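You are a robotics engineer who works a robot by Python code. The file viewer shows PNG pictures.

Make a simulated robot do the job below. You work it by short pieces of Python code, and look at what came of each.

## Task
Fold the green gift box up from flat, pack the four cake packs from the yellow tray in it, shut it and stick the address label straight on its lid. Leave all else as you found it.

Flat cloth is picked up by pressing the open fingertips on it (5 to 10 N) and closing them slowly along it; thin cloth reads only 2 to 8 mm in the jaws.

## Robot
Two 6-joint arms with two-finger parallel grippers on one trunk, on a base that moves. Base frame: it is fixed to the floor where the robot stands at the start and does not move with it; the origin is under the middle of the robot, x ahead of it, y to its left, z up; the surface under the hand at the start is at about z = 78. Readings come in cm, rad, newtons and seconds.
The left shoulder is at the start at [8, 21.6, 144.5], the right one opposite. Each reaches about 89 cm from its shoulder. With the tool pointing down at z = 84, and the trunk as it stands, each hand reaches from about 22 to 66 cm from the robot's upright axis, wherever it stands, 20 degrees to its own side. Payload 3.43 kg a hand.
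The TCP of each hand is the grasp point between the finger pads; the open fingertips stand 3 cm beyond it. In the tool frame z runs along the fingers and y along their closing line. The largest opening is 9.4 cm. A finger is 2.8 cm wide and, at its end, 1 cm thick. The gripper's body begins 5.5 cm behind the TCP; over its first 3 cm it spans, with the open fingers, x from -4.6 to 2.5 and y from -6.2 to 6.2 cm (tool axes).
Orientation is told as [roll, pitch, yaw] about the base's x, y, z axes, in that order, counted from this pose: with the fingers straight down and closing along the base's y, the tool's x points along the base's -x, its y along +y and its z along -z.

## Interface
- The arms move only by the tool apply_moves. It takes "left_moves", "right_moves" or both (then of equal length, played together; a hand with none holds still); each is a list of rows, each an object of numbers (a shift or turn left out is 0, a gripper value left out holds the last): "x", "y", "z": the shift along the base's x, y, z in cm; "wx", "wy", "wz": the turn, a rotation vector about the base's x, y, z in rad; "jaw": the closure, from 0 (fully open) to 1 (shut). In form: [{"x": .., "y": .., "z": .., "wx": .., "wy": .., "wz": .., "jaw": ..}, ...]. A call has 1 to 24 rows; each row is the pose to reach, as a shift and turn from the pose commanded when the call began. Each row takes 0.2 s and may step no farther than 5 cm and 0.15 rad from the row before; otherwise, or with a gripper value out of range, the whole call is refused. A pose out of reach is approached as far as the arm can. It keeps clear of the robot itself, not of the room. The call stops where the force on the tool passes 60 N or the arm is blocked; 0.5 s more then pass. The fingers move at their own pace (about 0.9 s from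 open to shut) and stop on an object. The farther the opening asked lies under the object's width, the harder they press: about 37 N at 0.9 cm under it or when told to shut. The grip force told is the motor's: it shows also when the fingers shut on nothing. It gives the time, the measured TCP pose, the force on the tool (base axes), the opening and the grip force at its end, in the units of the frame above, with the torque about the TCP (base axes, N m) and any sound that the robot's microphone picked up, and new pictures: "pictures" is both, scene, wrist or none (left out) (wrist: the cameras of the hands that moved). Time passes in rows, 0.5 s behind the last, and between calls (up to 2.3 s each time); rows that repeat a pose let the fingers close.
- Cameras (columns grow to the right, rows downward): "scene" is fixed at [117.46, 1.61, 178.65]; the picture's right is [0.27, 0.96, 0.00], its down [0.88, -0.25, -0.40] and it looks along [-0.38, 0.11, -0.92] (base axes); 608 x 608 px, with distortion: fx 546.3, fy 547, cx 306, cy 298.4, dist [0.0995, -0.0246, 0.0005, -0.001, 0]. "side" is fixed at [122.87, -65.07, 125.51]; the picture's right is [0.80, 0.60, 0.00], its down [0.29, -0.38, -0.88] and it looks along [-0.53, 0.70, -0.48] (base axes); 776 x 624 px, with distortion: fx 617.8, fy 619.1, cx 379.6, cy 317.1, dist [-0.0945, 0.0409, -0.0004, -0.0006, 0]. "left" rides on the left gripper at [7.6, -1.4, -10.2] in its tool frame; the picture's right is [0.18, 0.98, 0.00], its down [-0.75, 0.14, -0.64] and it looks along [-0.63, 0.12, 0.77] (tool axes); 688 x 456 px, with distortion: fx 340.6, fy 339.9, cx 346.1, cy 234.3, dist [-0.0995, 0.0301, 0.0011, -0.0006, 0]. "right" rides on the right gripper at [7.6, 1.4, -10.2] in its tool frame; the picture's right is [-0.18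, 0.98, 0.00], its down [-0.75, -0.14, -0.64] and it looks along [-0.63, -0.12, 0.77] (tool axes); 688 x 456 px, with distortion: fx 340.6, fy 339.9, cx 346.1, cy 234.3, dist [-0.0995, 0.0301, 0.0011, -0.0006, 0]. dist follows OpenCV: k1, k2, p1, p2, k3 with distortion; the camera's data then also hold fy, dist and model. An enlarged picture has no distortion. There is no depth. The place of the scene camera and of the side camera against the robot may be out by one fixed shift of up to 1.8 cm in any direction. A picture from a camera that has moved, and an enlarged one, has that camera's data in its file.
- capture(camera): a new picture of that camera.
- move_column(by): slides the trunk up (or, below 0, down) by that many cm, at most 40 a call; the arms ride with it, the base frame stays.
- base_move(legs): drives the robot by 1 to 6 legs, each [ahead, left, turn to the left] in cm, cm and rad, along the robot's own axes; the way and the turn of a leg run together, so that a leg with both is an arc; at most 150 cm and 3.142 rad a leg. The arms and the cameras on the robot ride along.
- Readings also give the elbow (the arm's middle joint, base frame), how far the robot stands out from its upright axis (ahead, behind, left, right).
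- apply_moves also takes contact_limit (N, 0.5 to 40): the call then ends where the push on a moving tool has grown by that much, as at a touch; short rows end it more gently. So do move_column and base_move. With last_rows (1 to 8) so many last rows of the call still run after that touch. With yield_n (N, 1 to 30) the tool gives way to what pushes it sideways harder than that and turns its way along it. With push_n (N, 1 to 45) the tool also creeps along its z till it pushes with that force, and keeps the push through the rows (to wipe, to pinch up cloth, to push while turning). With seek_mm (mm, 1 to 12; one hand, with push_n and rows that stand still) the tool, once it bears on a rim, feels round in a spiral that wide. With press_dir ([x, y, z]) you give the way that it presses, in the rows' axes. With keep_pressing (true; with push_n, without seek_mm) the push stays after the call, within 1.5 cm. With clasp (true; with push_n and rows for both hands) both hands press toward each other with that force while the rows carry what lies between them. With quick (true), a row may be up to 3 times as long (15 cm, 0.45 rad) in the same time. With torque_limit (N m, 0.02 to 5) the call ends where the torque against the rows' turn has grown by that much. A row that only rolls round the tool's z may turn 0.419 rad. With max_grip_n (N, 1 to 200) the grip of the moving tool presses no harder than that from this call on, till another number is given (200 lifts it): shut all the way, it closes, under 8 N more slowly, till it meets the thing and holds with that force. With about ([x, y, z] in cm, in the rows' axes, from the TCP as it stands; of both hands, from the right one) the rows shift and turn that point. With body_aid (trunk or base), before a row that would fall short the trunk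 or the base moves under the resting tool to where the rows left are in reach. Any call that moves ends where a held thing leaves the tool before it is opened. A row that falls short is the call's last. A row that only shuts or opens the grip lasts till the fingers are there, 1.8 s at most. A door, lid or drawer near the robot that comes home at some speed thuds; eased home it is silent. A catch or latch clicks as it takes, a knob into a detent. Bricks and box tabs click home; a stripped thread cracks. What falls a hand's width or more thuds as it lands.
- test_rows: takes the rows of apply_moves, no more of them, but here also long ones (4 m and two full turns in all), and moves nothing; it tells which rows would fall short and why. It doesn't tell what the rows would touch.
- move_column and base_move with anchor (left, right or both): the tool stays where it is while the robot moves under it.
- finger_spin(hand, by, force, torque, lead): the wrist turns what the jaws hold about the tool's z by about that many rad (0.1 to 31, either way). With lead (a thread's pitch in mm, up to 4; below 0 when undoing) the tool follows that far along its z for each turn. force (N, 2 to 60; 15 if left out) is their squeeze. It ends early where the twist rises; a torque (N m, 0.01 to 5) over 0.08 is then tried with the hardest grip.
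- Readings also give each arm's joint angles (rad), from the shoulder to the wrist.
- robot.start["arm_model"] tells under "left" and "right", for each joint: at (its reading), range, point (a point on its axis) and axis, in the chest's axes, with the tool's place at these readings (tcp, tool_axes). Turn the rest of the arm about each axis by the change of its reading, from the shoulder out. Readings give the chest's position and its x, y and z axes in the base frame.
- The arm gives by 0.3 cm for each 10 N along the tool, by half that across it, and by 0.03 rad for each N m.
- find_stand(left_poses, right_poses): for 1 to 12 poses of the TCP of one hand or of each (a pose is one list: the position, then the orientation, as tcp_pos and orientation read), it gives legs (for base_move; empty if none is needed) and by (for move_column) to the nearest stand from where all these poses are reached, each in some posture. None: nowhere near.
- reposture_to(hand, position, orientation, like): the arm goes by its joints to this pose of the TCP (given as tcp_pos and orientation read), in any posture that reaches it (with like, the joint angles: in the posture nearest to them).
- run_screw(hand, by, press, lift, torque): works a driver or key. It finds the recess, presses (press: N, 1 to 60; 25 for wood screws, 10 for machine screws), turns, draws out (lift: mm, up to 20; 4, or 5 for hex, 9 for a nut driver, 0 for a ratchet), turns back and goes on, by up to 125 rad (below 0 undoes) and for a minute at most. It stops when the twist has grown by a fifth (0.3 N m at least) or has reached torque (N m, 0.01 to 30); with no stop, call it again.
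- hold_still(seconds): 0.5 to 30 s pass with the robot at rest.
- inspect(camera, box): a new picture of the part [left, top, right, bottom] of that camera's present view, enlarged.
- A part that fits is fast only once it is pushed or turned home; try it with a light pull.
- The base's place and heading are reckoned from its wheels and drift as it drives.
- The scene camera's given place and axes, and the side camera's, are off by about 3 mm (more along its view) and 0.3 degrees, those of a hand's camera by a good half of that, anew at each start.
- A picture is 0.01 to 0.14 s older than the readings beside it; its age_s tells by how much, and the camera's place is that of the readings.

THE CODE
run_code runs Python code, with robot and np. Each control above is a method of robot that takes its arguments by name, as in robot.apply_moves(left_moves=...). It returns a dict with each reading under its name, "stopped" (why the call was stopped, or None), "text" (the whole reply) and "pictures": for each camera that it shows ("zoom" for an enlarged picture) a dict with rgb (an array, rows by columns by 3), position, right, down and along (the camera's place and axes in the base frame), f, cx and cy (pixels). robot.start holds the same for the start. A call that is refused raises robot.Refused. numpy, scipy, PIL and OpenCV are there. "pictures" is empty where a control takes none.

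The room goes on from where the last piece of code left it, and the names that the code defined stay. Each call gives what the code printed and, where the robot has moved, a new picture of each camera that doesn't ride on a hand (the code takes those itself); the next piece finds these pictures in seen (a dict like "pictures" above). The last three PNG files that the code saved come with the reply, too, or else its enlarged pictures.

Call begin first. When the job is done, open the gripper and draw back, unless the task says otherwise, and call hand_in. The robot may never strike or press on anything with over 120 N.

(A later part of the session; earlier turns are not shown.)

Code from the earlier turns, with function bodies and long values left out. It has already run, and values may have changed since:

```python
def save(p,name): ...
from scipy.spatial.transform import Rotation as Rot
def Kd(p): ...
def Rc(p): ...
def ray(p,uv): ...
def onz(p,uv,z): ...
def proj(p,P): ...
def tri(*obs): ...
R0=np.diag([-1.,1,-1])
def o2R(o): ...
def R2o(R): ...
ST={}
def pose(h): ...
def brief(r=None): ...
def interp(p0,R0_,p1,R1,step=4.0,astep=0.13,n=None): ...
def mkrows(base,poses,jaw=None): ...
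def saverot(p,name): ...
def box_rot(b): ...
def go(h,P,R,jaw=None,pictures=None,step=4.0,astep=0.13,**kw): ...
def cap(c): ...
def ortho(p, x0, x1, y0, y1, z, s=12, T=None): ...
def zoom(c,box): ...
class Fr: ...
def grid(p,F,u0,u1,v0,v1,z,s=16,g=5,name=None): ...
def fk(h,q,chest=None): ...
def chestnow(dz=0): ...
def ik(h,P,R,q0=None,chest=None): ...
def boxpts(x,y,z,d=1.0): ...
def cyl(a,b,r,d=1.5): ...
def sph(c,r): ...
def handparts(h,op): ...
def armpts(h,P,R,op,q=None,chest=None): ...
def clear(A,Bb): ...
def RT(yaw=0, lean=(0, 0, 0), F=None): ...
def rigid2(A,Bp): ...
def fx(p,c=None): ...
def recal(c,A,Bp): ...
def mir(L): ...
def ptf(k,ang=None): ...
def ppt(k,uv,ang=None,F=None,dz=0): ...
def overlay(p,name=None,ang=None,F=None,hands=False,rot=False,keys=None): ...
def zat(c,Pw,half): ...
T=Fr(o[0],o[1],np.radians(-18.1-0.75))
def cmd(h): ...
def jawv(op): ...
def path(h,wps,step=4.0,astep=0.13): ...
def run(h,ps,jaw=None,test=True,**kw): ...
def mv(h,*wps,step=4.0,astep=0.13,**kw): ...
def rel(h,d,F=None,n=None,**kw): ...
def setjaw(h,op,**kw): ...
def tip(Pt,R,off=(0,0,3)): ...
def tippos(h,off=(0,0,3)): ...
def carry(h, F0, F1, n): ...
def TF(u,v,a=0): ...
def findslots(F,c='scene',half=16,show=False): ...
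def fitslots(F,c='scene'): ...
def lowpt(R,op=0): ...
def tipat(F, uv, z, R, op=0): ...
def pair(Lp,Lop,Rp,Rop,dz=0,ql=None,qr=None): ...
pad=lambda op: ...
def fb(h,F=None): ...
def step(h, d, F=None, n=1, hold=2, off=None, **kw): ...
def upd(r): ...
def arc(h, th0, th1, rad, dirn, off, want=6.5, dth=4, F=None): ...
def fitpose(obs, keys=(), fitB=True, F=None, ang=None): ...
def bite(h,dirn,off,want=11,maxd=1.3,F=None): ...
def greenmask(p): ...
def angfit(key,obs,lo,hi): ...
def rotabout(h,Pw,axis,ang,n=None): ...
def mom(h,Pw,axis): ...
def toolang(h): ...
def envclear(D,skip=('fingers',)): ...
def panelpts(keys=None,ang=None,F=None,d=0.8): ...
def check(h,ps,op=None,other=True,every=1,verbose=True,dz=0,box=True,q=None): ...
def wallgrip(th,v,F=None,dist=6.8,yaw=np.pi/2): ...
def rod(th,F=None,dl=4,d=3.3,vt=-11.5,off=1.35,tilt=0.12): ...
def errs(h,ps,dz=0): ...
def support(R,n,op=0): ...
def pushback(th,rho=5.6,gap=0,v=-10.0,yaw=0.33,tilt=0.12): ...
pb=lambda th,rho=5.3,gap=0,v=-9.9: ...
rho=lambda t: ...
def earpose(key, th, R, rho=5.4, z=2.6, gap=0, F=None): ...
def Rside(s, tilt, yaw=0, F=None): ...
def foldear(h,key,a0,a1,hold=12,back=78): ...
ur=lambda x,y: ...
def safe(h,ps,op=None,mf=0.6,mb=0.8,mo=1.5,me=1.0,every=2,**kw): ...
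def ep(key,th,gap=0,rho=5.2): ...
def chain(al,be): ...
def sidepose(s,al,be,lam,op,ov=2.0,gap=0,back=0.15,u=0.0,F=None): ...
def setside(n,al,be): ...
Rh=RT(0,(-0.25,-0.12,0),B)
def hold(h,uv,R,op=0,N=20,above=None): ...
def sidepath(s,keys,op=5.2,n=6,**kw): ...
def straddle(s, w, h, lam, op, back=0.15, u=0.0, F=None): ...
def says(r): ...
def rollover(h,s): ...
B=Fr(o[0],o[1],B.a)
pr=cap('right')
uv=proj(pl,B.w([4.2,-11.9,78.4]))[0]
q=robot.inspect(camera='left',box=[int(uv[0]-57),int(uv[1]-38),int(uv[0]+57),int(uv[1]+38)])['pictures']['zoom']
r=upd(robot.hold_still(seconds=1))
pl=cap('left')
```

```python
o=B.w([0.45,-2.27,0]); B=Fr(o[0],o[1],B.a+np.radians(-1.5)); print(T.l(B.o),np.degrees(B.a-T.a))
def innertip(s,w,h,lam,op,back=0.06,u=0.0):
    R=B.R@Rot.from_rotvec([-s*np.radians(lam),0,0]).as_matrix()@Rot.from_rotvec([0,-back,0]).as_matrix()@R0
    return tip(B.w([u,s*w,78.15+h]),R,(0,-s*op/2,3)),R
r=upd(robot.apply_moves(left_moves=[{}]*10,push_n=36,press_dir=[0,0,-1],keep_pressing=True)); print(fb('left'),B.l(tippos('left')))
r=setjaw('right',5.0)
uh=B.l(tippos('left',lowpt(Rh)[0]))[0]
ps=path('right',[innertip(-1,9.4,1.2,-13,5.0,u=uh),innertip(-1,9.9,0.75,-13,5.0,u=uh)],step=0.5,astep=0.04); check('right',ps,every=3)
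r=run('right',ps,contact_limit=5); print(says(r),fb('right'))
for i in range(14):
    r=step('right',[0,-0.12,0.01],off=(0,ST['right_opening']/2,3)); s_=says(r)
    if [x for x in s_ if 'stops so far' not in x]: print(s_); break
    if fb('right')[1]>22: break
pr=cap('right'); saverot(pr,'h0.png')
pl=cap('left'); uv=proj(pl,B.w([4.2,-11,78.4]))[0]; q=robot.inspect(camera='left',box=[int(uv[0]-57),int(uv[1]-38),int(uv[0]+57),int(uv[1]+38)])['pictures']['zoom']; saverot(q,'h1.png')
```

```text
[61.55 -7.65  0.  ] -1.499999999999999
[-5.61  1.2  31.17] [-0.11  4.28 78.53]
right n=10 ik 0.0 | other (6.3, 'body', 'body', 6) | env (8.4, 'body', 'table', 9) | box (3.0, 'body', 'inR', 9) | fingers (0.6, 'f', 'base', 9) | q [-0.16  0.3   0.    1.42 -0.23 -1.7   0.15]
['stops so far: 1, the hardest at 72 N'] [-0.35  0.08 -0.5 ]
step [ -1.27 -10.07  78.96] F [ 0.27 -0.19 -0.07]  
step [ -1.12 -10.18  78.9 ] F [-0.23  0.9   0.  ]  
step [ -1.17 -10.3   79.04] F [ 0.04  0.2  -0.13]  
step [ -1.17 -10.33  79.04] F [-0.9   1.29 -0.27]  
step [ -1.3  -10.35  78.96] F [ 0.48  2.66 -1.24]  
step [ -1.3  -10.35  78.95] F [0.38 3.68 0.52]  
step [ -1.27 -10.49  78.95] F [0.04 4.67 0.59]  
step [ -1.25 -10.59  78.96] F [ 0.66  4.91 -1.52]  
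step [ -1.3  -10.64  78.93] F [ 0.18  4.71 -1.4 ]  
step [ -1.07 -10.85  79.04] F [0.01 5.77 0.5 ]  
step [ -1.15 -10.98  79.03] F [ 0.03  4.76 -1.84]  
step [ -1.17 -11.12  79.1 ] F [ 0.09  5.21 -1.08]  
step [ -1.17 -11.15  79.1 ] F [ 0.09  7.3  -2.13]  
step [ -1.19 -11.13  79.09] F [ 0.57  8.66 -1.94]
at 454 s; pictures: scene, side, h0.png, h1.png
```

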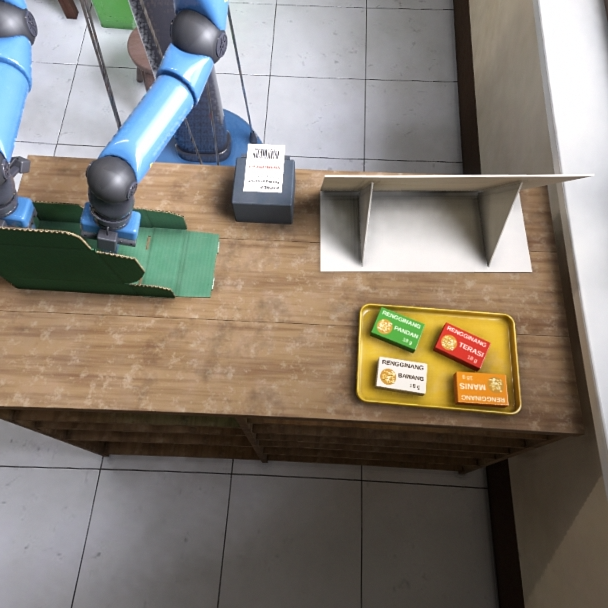

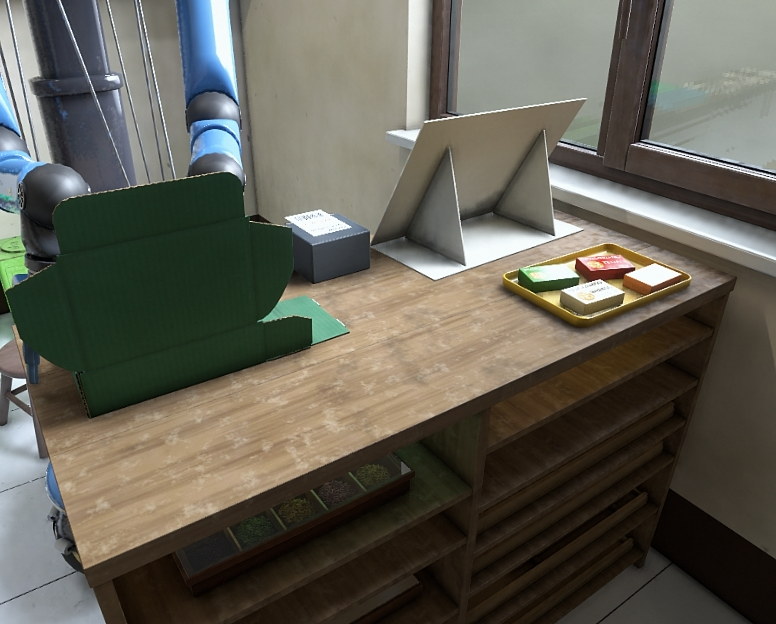

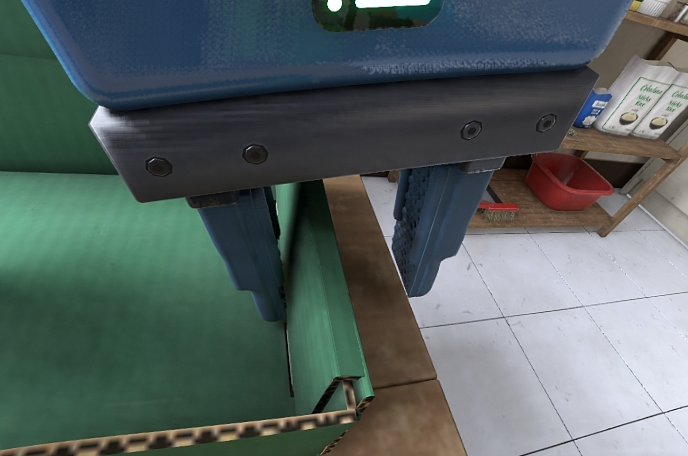

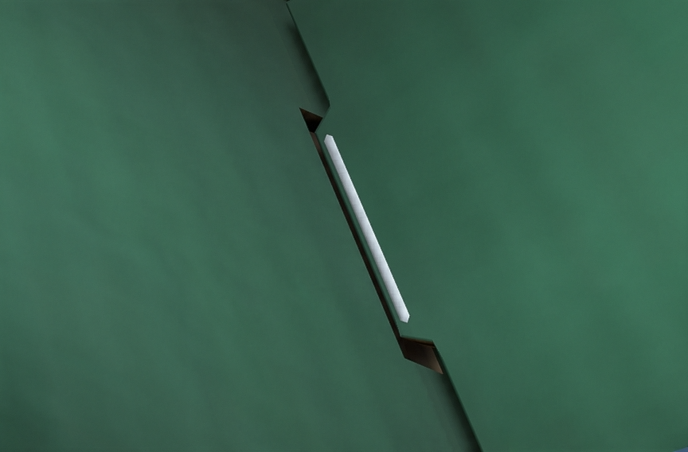

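```python
def says(r): return [l for l in r['text'].split('\n') if not any(l.startswith(x) for x in('left_','right_','time_s','trunk travel','robot x','stands out','chest ','left joints','right joints','stops so far'))]
def tabpic(name,s=-1,c='left',u=4.2):
    p=cap(c); uv=proj(p,B.w([u,s*11.1,78.4]))[0]; x=int(np.clip(uv[0],57,630)); y=int(np.clip(uv[1],38,417))
    saverot(robot.inspect(camera=c,box=[x-57,y-38,x+57,y+38])['pictures']['zoom'],name)
r=step('right',[0,1.3,0.3],n=4); tabpic('h0.png')
Rp=RT(0,(0,-0.03,0),B)
r=mv('right',(tip(B.w([-0.5,-11.4,78.15+4.05]),Rp),Rp),step=0.8,astep=0.05,contact_limit=5); print(says(r))
r=upd(robot.apply_moves(left_moves=[dict(z=0.6),dict(z=1.6)])); print(fb('left'))
r=setjaw('right',0); print(fb('right'),ST['right_opening'],ST['right_grip_force'],says(r))
tabpic('h1.png')
for i in range(9):
    r=step('right',[0,0,-0.15]); print('     ',ST['right_opening'],says(r))
    if says(r) or fb('right')[2]>33: break
tabpic('h2.png')
```

```text
step [ -1.32 -12.66  79.95] F [0.26 0.34 0.15]  
[]
[ 0.91 -0.73  5.1 ]
[-0.2   0.31  0.29] 1.03 36.6 []
step [ -0.14 -11.46  82.08] F [0.19 0.72 6.12]  
      1.05 []
step [ -0.15 -11.46  82.08] F [-1.14  0.43  8.21]  
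      1.05 []
step [ -0.14 -11.44  82.08] F [-1.37 -1.85 12.87]  
      1.04 []
step [ -0.14 -11.44  82.08] F [-2.4  -2.48 16.17]  
      1.04 []
step [ -0.14 -11.44  82.08] F [-2.92 -0.89 18.67]  
      1.04 []
step [ -0.14 -11.44  82.08] F [-3.58 -0.92 20.47]  
      1.04 []
step [ -0.14 -11.44  82.08] F [-3.83 -1.22 24.43]  
      1.04 []
step [ -0.14 -11.43  82.08] F [-4.01 -0.91 26.1 ]  
      1.04 []
step [ -0.12 -11.43  82.08] F [-4.33 -1.55 29.84]  
      1.04 []
at 465 s; pictures: scene, side, h0.png, h1.png, h2.png
```

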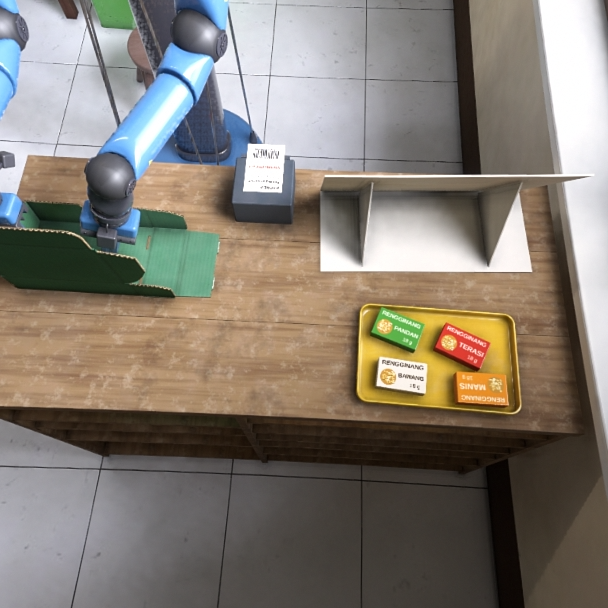

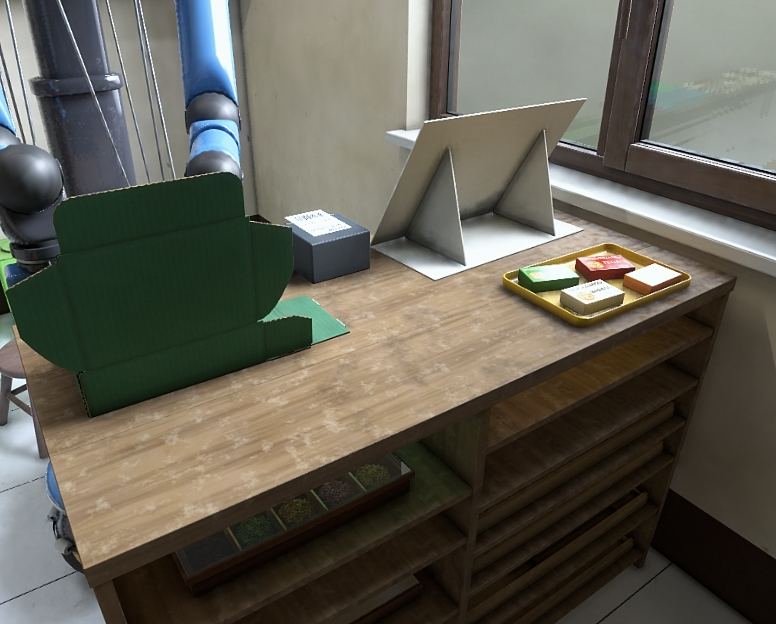

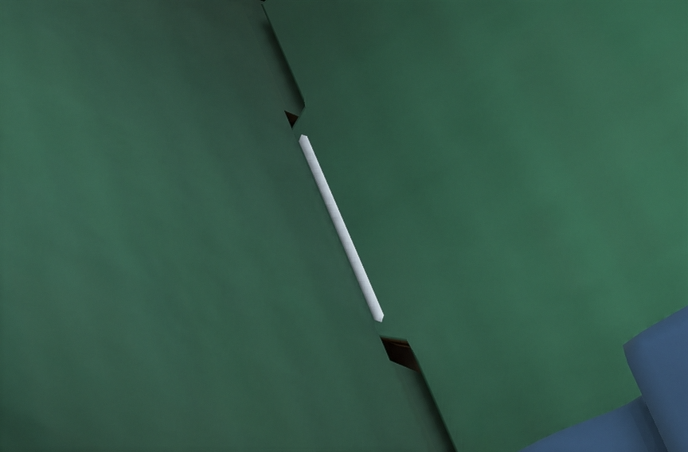

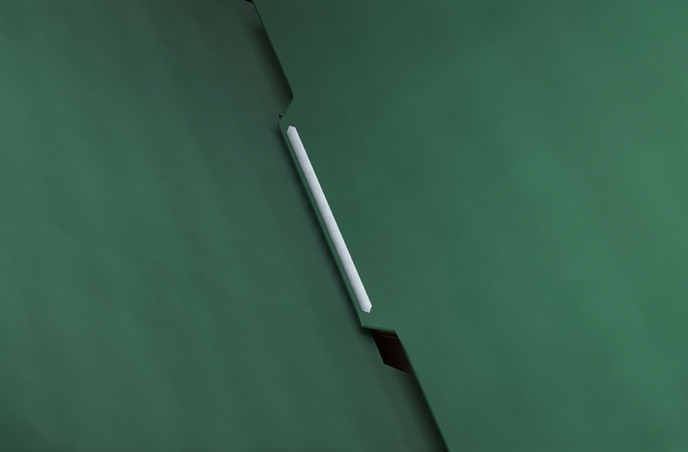

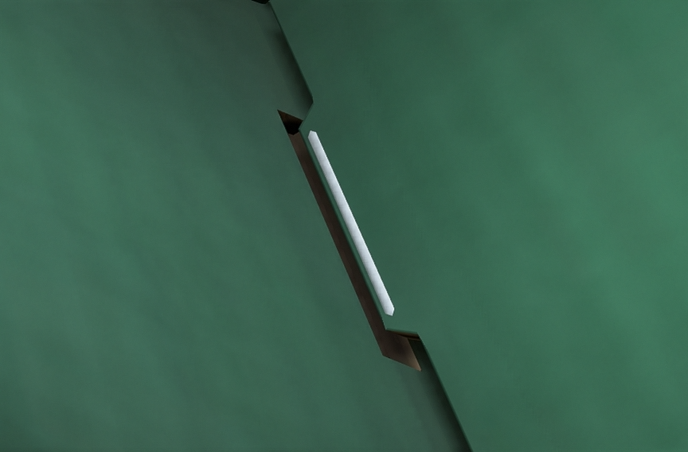

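```python
r=step('right',[0,0,0.85],n=3); print(says(r))
r=upd(robot.apply_moves(right_moves=[dict(jaw=1.0)]*6,max_grip_n=14)); print(fb('right'),ST['right_opening'],ST['right_grip_force'],says(r)); tabpic('h0.png')
r=step('right',[0,0,-0.2],n=2); print(says(r)); tabpic('h1.png')
r=setjaw('right',2.5); print(fb('right'),says(r)); tabpic('h2.png')
```

```text
step [ -0.12 -11.43  82.08] F [-1.8  -3.27 13.56]  
[]
[-1.37 -2.35 13.68] 1.01 16.2 []
step [ -0.12 -11.44  82.09] F [-1.62 -1.29 16.  ]  
[]
[ 0.14 -0.11 -0.05] []
at 471 s; pictures: scene, side, h0.png, h1.png, h2.png
```

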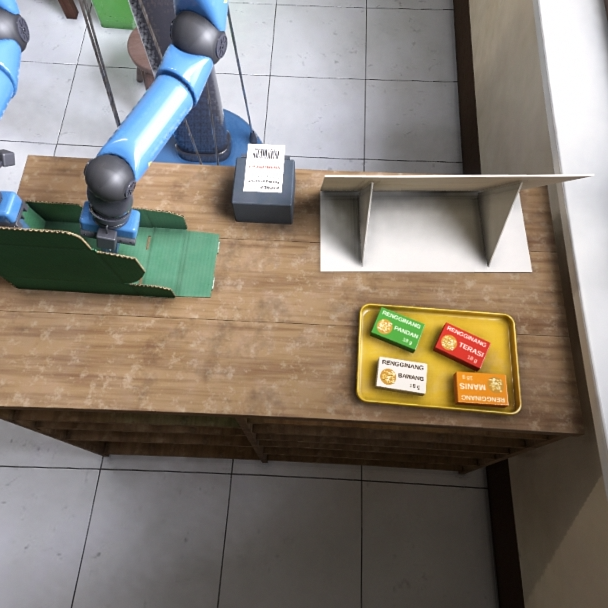

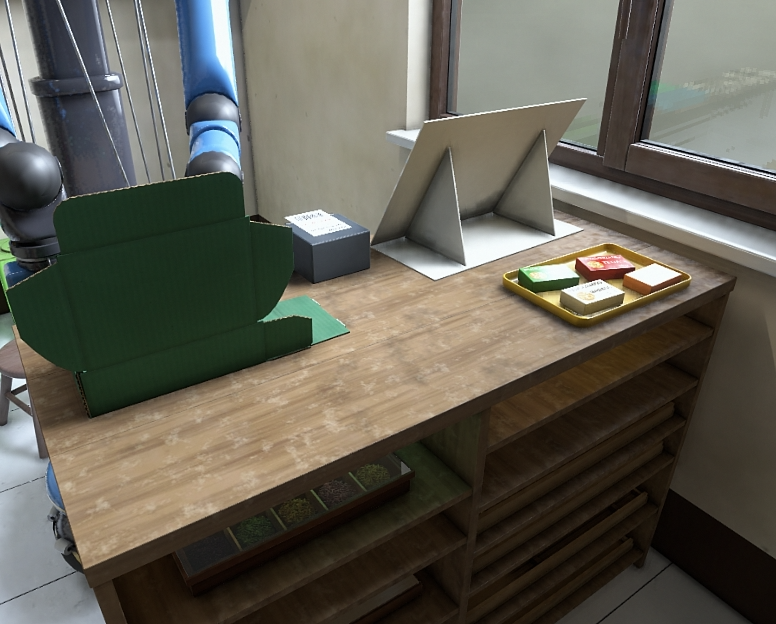

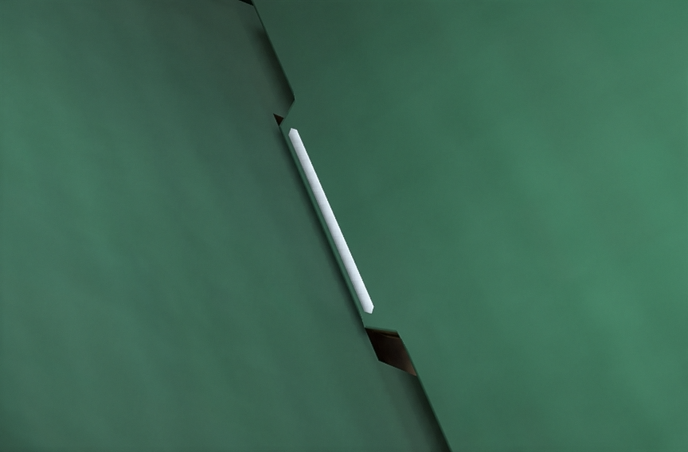

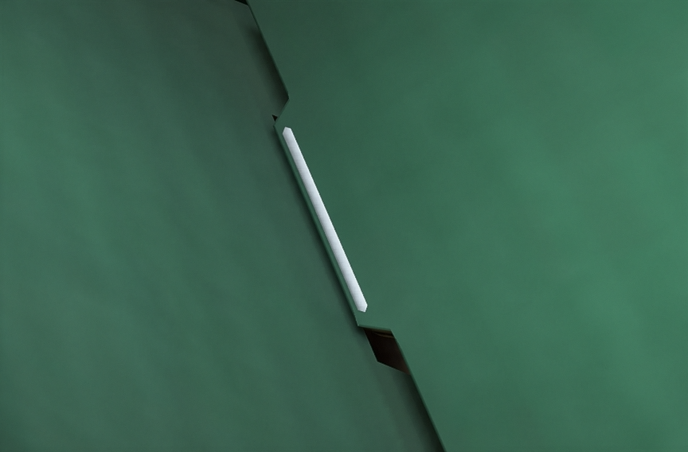

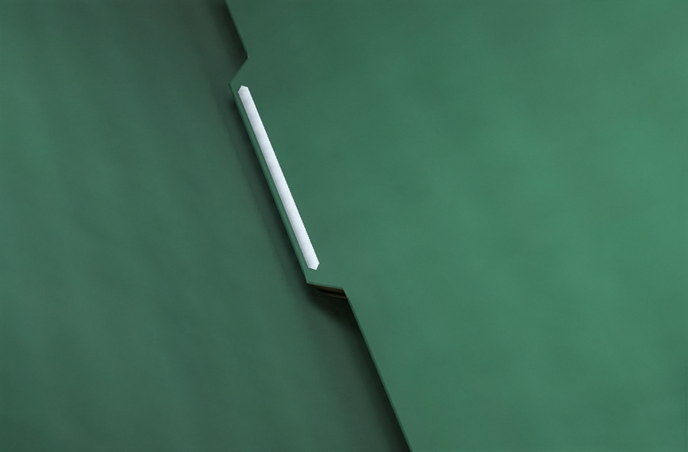

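```python
setside('R',90,170)
r=rel('right',[0,0,4.5],n=3); r=setjaw('right',0,max_grip_n=200)
Rp=RT(0,(0.0,-0.03,0),B)
r=mv('right',(tip(B.w([0.3,-11.3,86.0]),Rp),Rp))
def footpose(s,w,lean=0.75,h=0.45,u=0.0):
    R=RT(0,(s*lean,0,0),B)   # top leans away from side s
    lead=support(R,B.R@np.array([0,s,0.])); P=tip(B.w([u,s*w,0]),R,(0,lead[1],3)); P[2]=78.3+h-lowpt(R)[1]
    return P,R
ps=path('left',[footpose(-1,3,h=2.5),footpose(-1,9.2)],step=1.5); 
r=safe('left',ps,op=0,mf=0.35)
check('left',[footpose(-1,11.1)])
r=rel('right',[0,0,-1.4],n=8,contact_limit=4); print('top at',B.l(tippos('right')),says(r))
tabpic('h0.png')
r=upd(robot.apply_moves(right_moves=[{}]*10,push_n=14,press_dir=[0,0,-1],keep_pressing=True)); print(fb('right'),B.l(tippos('right')))
tabpic('h1.png'); saverot(cap('left'),'h2.png')
```

```text
left n=10 ik 0.0 | other (3.3, 'body', 'body', 9) | env (4.0, 'body', 'table', 9) | box (2.7, 'cam', 'front', 9) | fingers (0.3, 'f', 'base', 0) | q [-0.42  0.56  0.    0.83  0.75 -1.17  0.16]
[0.0, 0.0, 0.0, 0.0, 0.0, 0.0, 0.0, 0.0, 0.0, 0.0]
Traceback (most recent call last):
  File "code82", line 11, in <module>
    r=safe('left',ps,op=0,mf=0.35)
  File "code61", line 6, in safe
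    print(errs(h,ps)); raise RuntimeError('plan not clear')
                       ^^^^^^^^^^^^^^^^^^^^^^^^^^^^^^^^^^^^
RuntimeError: plan not clear
at 473 s; pictures: scene, side
```

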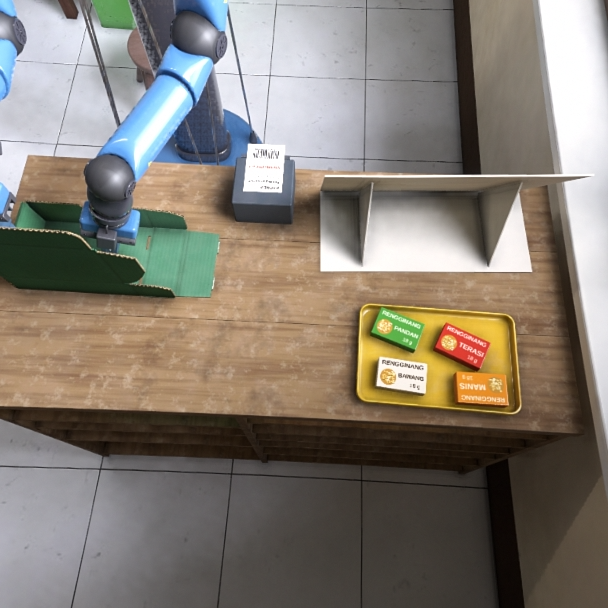

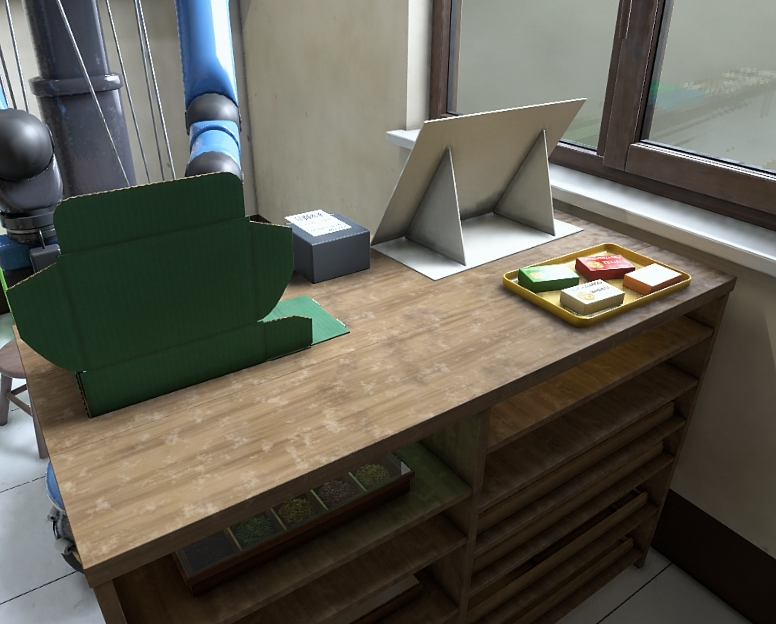

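```python
print(fb('left'),B.l(tippos('left')))
r=rel('left',[0,0,1.8]); print(fb('left'),B.l(tippos('left')))
Rp=RT(0,(0.06,-0.03,0),B)
r=mv('right',(tip(B.w([0.3,-11.2,86.0]),Rp),Rp))
ps=path('left',[footpose(-1,3,0.8,h=2.5),footpose(-1,9.0,0.8)],step=1.5); 
r=safe('left',ps,op=0,mf=0.35)
r=rel('right',[0,0,-1.4],n=8,contact_limit=4); print('top at',B.l(tippos('right')),says(r))
check('left',[footpose(-1,11.1,0.8)])
tabpic('h0.png',u=-4)
r=upd(robot.apply_moves(right_moves=[{}]*10,push_n=14,press_dir=[0,0,-1],keep_pressing=True)); print(fb('right'),B.l(tippos('right')))
tabpic('h1.png',u=-4); saverot(cap('left'),'h2.png')
```

```text
[-1.77 -0.12  6.9 ] [-0.4   4.42 78.57]
[ 0.44 -0.05 -0.3 ] [-0.2   4.46 79.98]
left n=10 ik 0.0 | other (3.9, 'body', 'fingers', 9) | env (3.6, 'body', 'table', 9) | box (2.3, 'cam', 'front', 9) | fingers (0.6, 'f', 'base', 9) | q [-0.4   0.56  0.    0.8   0.82 -1.16  0.1 ]
top at [  0.4  -11.2   85.18] ["stopped in row 8 (right hand): the force on the tool changed by as much as was asked; the commanded pose now lies on the row's line, as far along as the tool got"]
left n=1 ik 0.0 | other (1.9, 'body', 'fingers', 0) | env (3.6, 'body', 'table', 0) | box (2.3, 'cam', 'front', 0) | fingers (0.1, 'f', 'inR', 0) | q [-0.44  0.59  0.    0.73  0.83 -1.12  0.1 ]
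[-1.48 -0.64 12.88] [  0.34 -11.19  85.02]
at 481 s; pictures: scene, side, h0.png, h1.png, h2.png
```

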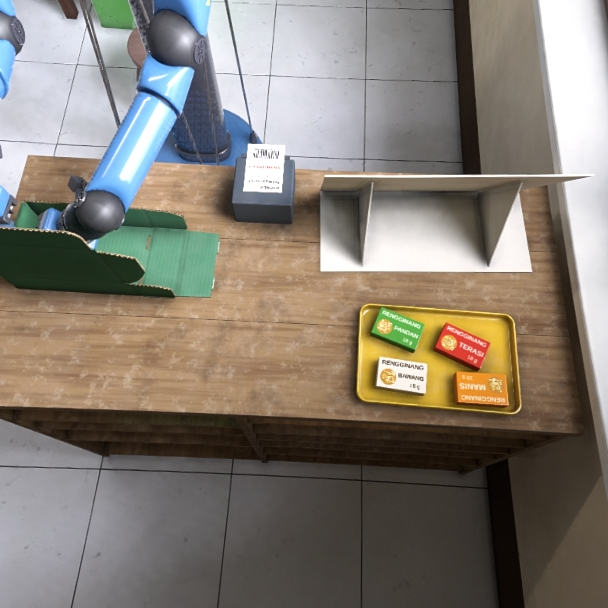

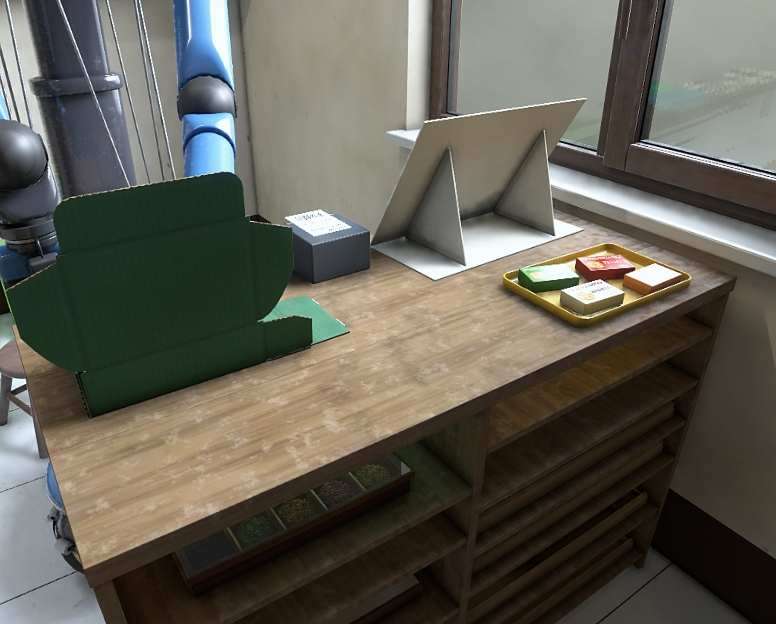

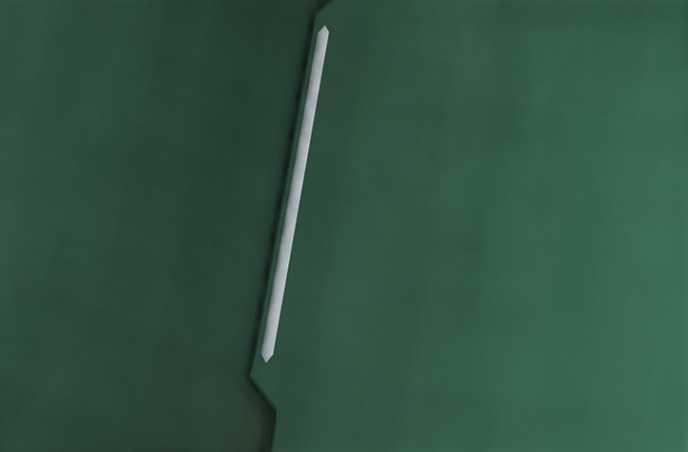

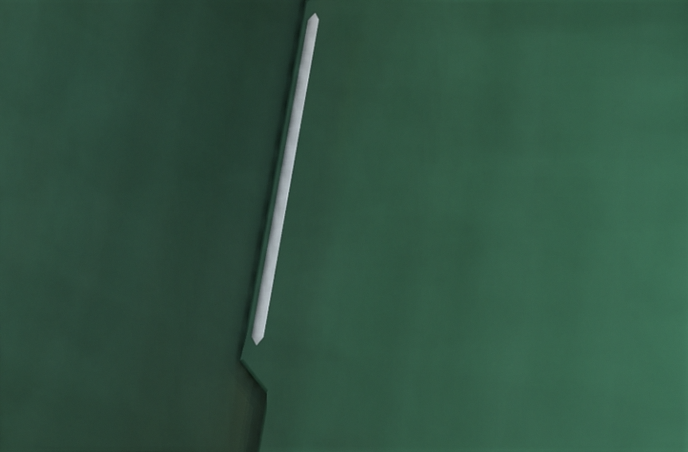

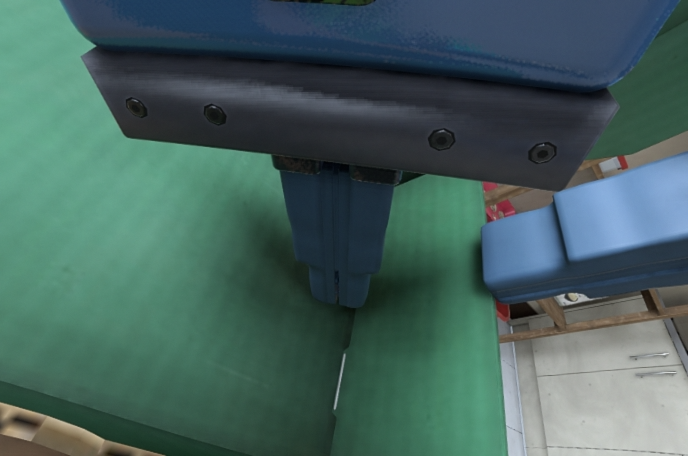

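```python
lead=(0,-0.9,3)
r=step('left',[0,-0.5,0],n=3,off=lead)
for i in range(16):
    r=step('left',[0,-0.14,0],off=lead); print('       ',fb('right'),B.l(tippos('right'))[2].round(2),says(r))
    if says(r) or fb('left')[1]>10 or B.l(tippos('left',lead))[1]<-11.25: break
tabpic('h0.png',u=-4); saverot(cap('left'),'h2.png')
```

```text
step [ 0.02 -9.63 80.24] F [-0.22  0.01 -0.1 ]  
step [ 0.02 -9.68 80.3 ] F [ 0.12  0.05 -0.05]  
        [-1.91 -0.94 15.05] 85.01 []
step [ 0.09 -9.74 80.22] F [-0.39 -0.35 -0.49]  
        [-2.32 -0.52 14.69] 85.01 []
step [  0.02 -10.09  80.13] F [ 0.18 -0.28 -0.13]  
        [-1.58 -0.54 15.19] 85.01 []
step [ -0.   -10.22  80.08] F [-0.01  0.04 -0.13]  
        [-1.8  -0.96 14.81] 85.01 []
step [ -0.07 -10.29  80.21] F [ 0.49 -0.42 -0.02]  
        [-1.59 -0.93 14.98] 85.01 []
step [ -0.14 -10.32  80.  ] F [-0.73 -0.11  0.26]  
        [-1.11 -0.9  14.33] 85.01 []
step [ -0.12 -10.52  80.24] F [-0.34  1.51  0.36]  
        [-1.95 -0.75 14.56] 85.01 []
step [ -0.13 -10.55  80.24] F [-0.46  3.06  1.66]  
        [-1.44 -1.45 14.29] 85.02 []
step [ -0.13 -10.56  80.24] F [-0.49  3.88  1.77]  
        [-1.16 -1.86 14.18] 85.02 []
step [ -0.08 -10.52  80.2 ] F [-2.1   7.49  1.84]  
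        [-1.   -2.65 14.05] 85.02 []
step [ -0.15 -10.59  80.18] F [-2.38  9.61  2.35]  
        [-0.84 -3.78 14.07] 85.02 []
step [ -0.1  -10.65  80.2 ] F [-3.01 10.58  2.18]  
        [ 0.41 -5.43 14.  ] 85.03 []
at 491 s; pictures: scene, side, h0.png, h2.png
```

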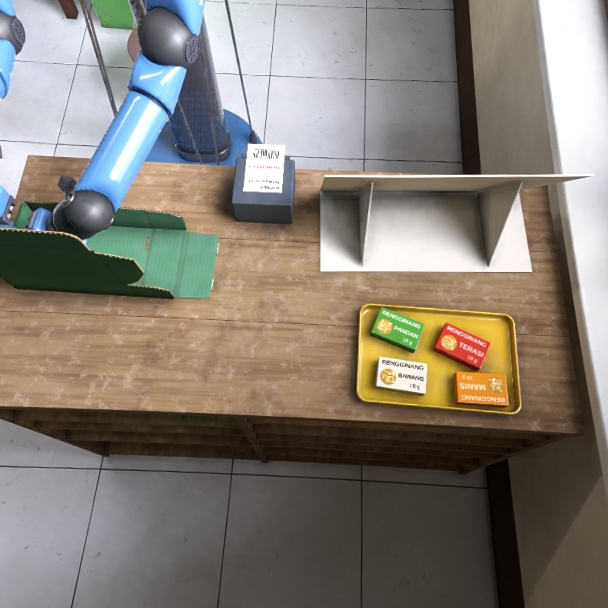

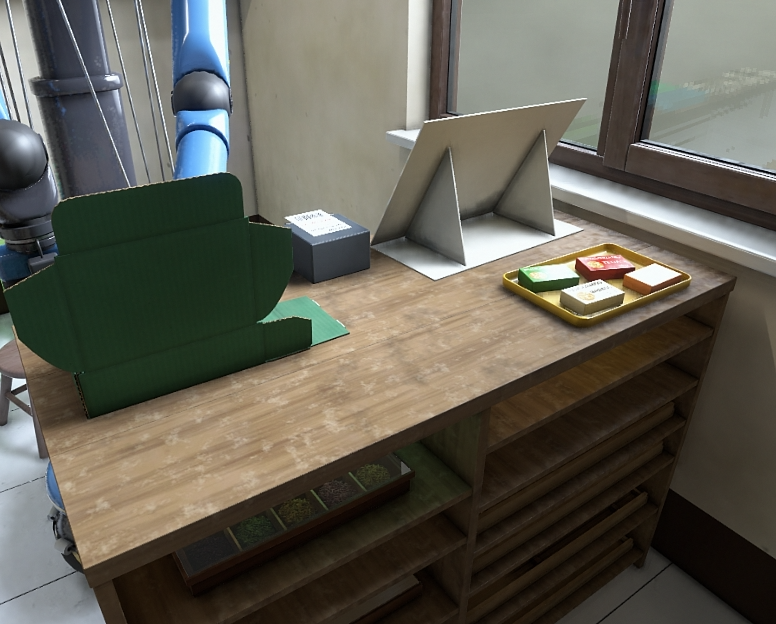

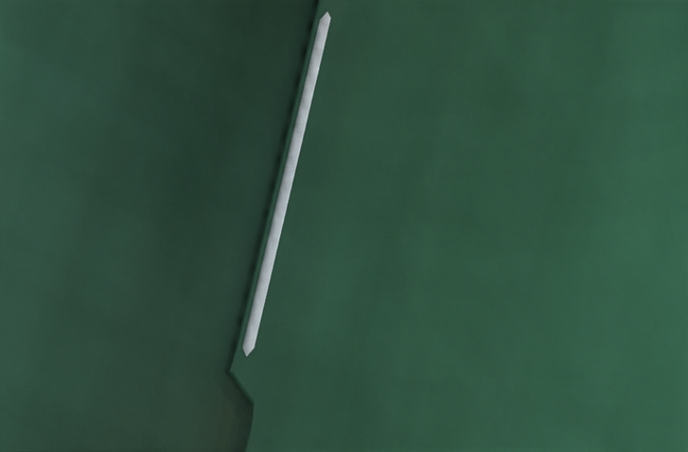

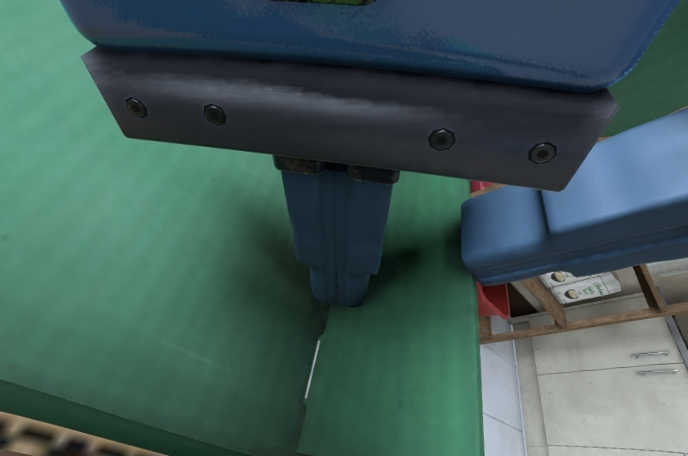

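```python
r=step('left',[0,1.1,0],n=4,off=lead)
r=step('right',[0,0,1.4],n=3)
pl=cap('left'); pr=cap('right')
overlay(pr,'h1.png',rot=True,hands=True)
Rp=RT(0,(0.44,-0.03,0),B)
r=mv('right',(tip(B.w([0.3,-11.65,85.9]),Rp),Rp),astep=0.08)
r=rel('right',[0,0,-1.4],n=8,contact_limit=4); print('top at',B.l(tippos('right')),says(r))
r=upd(robot.apply_moves(right_moves=[{}]*10,push_n=15,press_dir=[0,0,-1],keep_pressing=True)); print(fb('right'),B.l(tippos('right')))
saverot(cap('left'),'h2.png'); saverot(robot.inspect(camera='right',box=[240,60,450,200])['pictures']['zoom'],'h0.png')
```

```text
step [  0.04 -10.09  80.17] F [-0.35 -0.2   0.81]  
step [  0.39 -11.23  85.68] F [-0.08  0.18  0.18]  
top at [  0.27 -11.64  84.97] ["stopped in row 8 (right hand): the force on the tool changed by as much as was asked; the commanded pose now lies on the row's line, as far along as the tool got"]
[ 0.54  0.59 13.45] [  0.27 -11.63  84.93]
at 500 s; pictures: scene, side, h1.png, h2.png, h0.png
```

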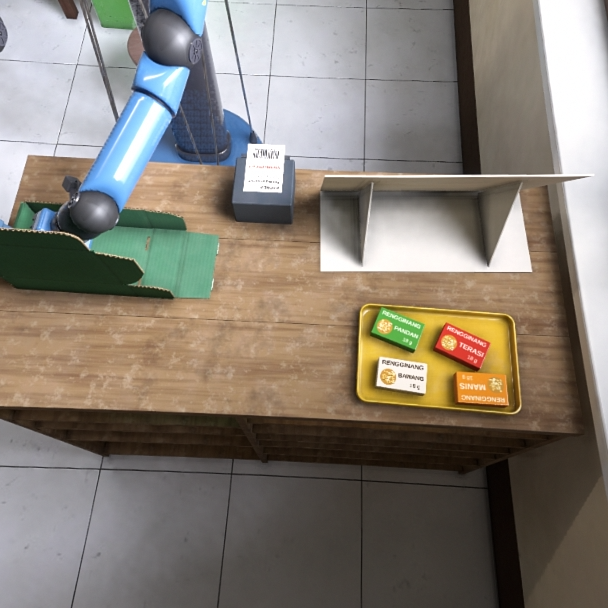

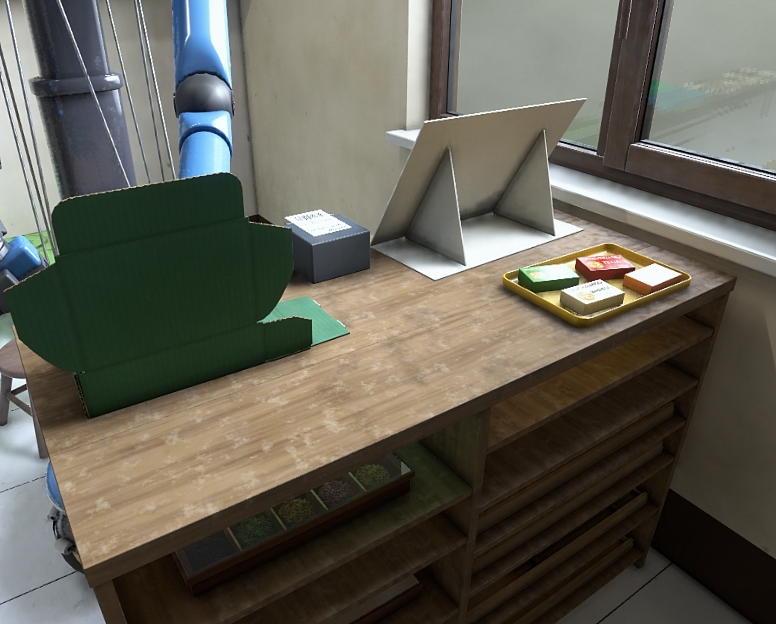

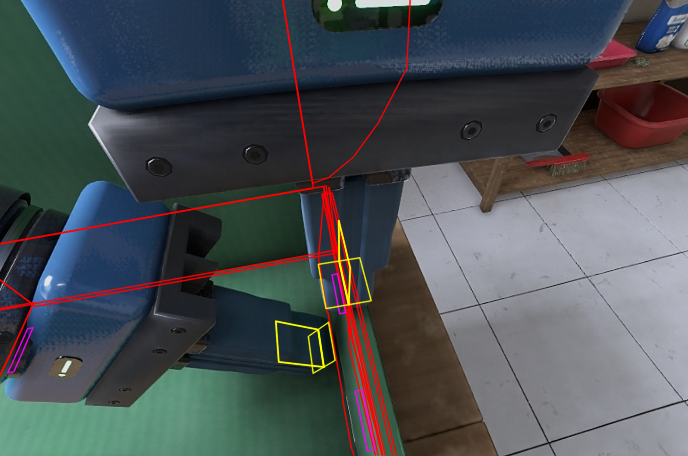

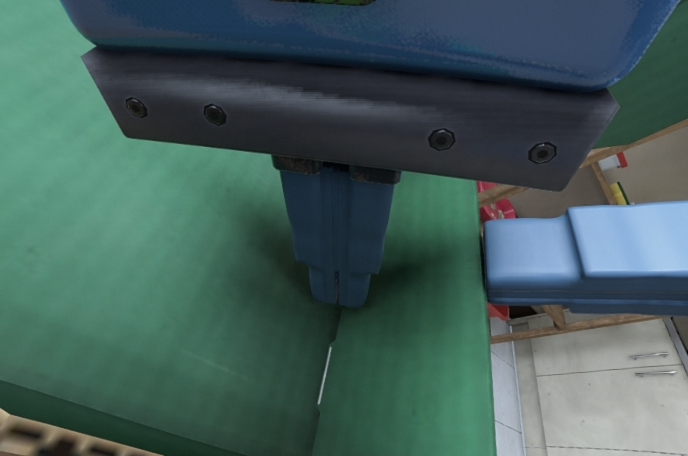

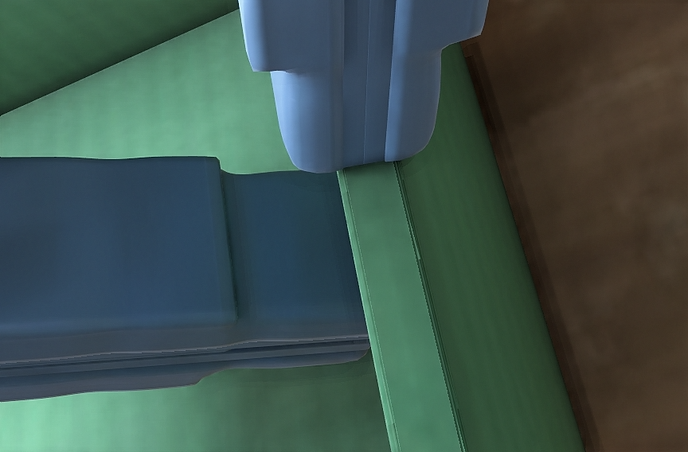

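```python
r=step('left',[0,-0.3,0],n=2,off=lead)
for i in range(14):
    r=step('left',[0,-0.14,0.03],off=lead); print('       ',fb('right'),B.l(tippos('right'))[2].round(2),says(r))
    if says(r) or fb('left')[1]>9 or B.l(tippos('left',lead))[1]<-11.4: break
tabpic('h0.png',u=-4); saverot(cap('left'),'h2.png')
```

```text
step [ -0.12 -10.22  80.07] F [ 0.14 -0.1   0.08]  
step [ -0.08 -10.34  80.14] F [-0.11 -0.15  0.11]  
        [-0.39  1.28 14.95] 84.93 []
step [ -0.09 -10.58  80.08] F [-0.26  0.7   0.2 ]  
        [ 0.71  0.75 15.07] 84.93 []
step [ -0.09 -10.61  80.1 ] F [ 0.93  2.8  -0.88]  
        [-0.11 -0.43 15.41] 84.93 []
step [ -0.05 -10.74  80.31] F [ 1.2   5.32 -0.8 ]  
        [ 0.38 -1.47 15.13] 84.93 []
step [ -0.18 -10.78  80.39] F [ 0.33  6.45 -0.12]  
        [ 0.53 -1.58 14.05] 84.92 []
step [ -0.07 -10.8   80.34] F [ 0.92  7.35 -0.14]  
        [ 0.03 -1.62 14.86] 84.92 []
step [ -0.03 -10.96  80.42] F [-1.98  7.2   1.23]  
        [ 1.01 -2.55 14.  ] 85.02 []
step [ -0.02 -11.09  80.47] F [-1.19  9.83  1.19]  
        [ 0.68 -3.63 14.42] 85.02 []
at 506 s; pictures: scene, side, h0.png, h2.png
```

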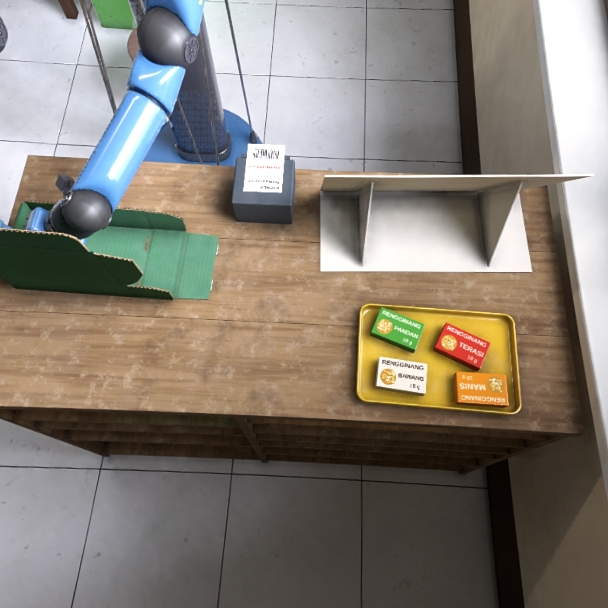

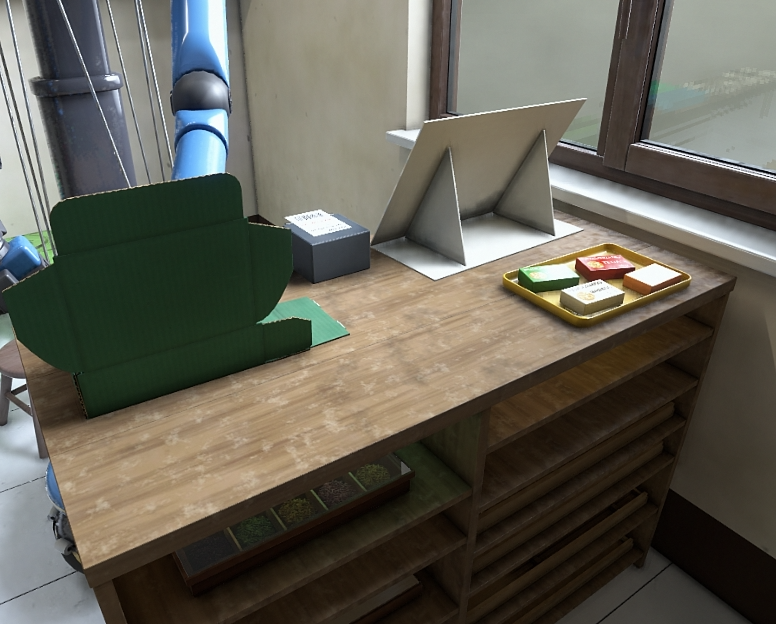

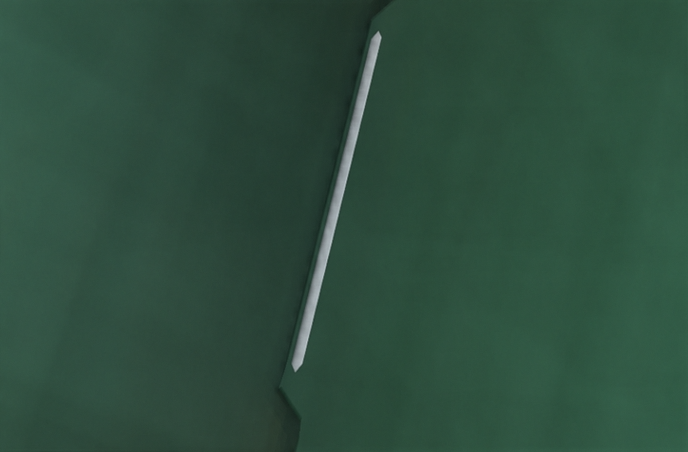

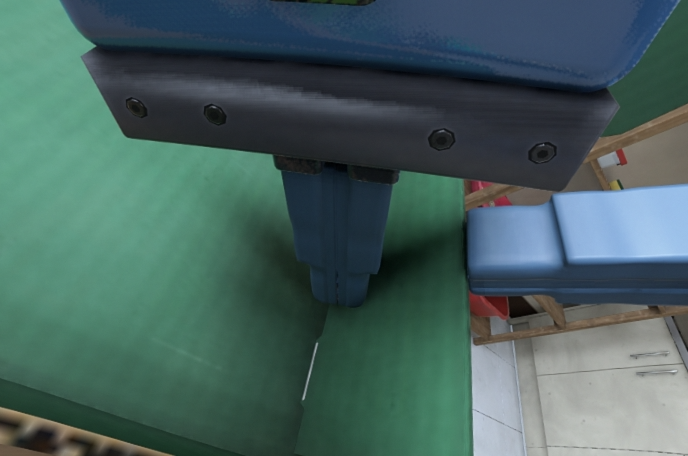

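```python
r=step('left',[0,0.75,0],n=3,off=lead)
r=step('left',[0,0,-0.6],n=3,off=lead)
r=upd(robot.apply_moves(right_moves=[{}]*8,push_n=26,press_dir=[0,0,-1],keep_pressing=True)); print(fb('right'),B.l(tippos('right')))
for i in range(14):
    r=step('left',[0,-0.14,0.02],off=lead); print('       ',fb('right'),B.l(tippos('right'))[1:].round(2),says(r))
    if says(r) or fb('left')[1]>16: break
tabpic('h0.png',u=-4); saverot(cap('left'),'h2.png')
```

```text
step [  0.06 -10.79  80.37] F [ 0.19 -0.11 -0.27]  
step [ -0.11 -10.63  79.83] F [0.04 0.09 0.1 ]  
[ 0.19 -1.38 24.48] [  0.38 -11.76  85.01]
step [ -0.13 -11.02  79.73] F [0.13 0.12 0.15]  
        [ 0.06 -1.73 25.37] [-11.76  85.01] []
step [ -0.1  -11.03  79.72] F [-0.95  1.1  -0.45]  
        [-0.29 -1.44 25.24] [-11.76  85.01] []
step [ -0.17 -11.03  79.95] F [ 0.18  4.14 -1.75]  
        [-0.46 -2.81 25.37] [-11.77  85.01] []
step [ -0.17 -11.07  79.95] F [-0.26  6.54 -1.85]  
        [-0.14 -4.01 25.09] [-11.77  85.01] []
step [  0.03 -11.06  79.77] F [-0.22  8.82 -1.89]  
        [-0.2  -3.78 25.13] [-11.76  85.01] []
step [ -0.13 -11.13  79.78] F [-0.16  8.2  -1.38]  
        [-0.44 -3.45 25.25] [-11.75  85.01] []
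step [ -0.14 -11.19  79.79] F [-0.23  9.27 -1.01]  
        [-0.28 -3.6  25.29] [-11.75  85.01] []
step [ -0.05 -11.38  79.85] F [ 0.47  9.05 -0.49]  
        [-0.1  -3.17 26.09] [-11.75  85.  ] []
step [ -0.06 -11.42  79.84] F [-0.19 11.84  0.69]  
        [-0.31 -4.14 26.41] [-11.76  85.  ] []
step [ -0.13 -11.58  79.86] F [-0.41 13.52 -0.37]  
        [ 0.03 -4.85 26.44] [-11.76  84.99] []
step [  0.09 -11.42  79.85] F [-0.33 15.39 -2.17]  
        [-0.72 -4.95 26.16] [-11.79  84.98] []
step [  0.   -11.61  79.91] F [-0.38 17.02 -1.95]  
        [-0.46 -6.68 26.59] [-11.84  84.83] []
at 519 s; pictures: scene, side, h0.png, h2.png
```

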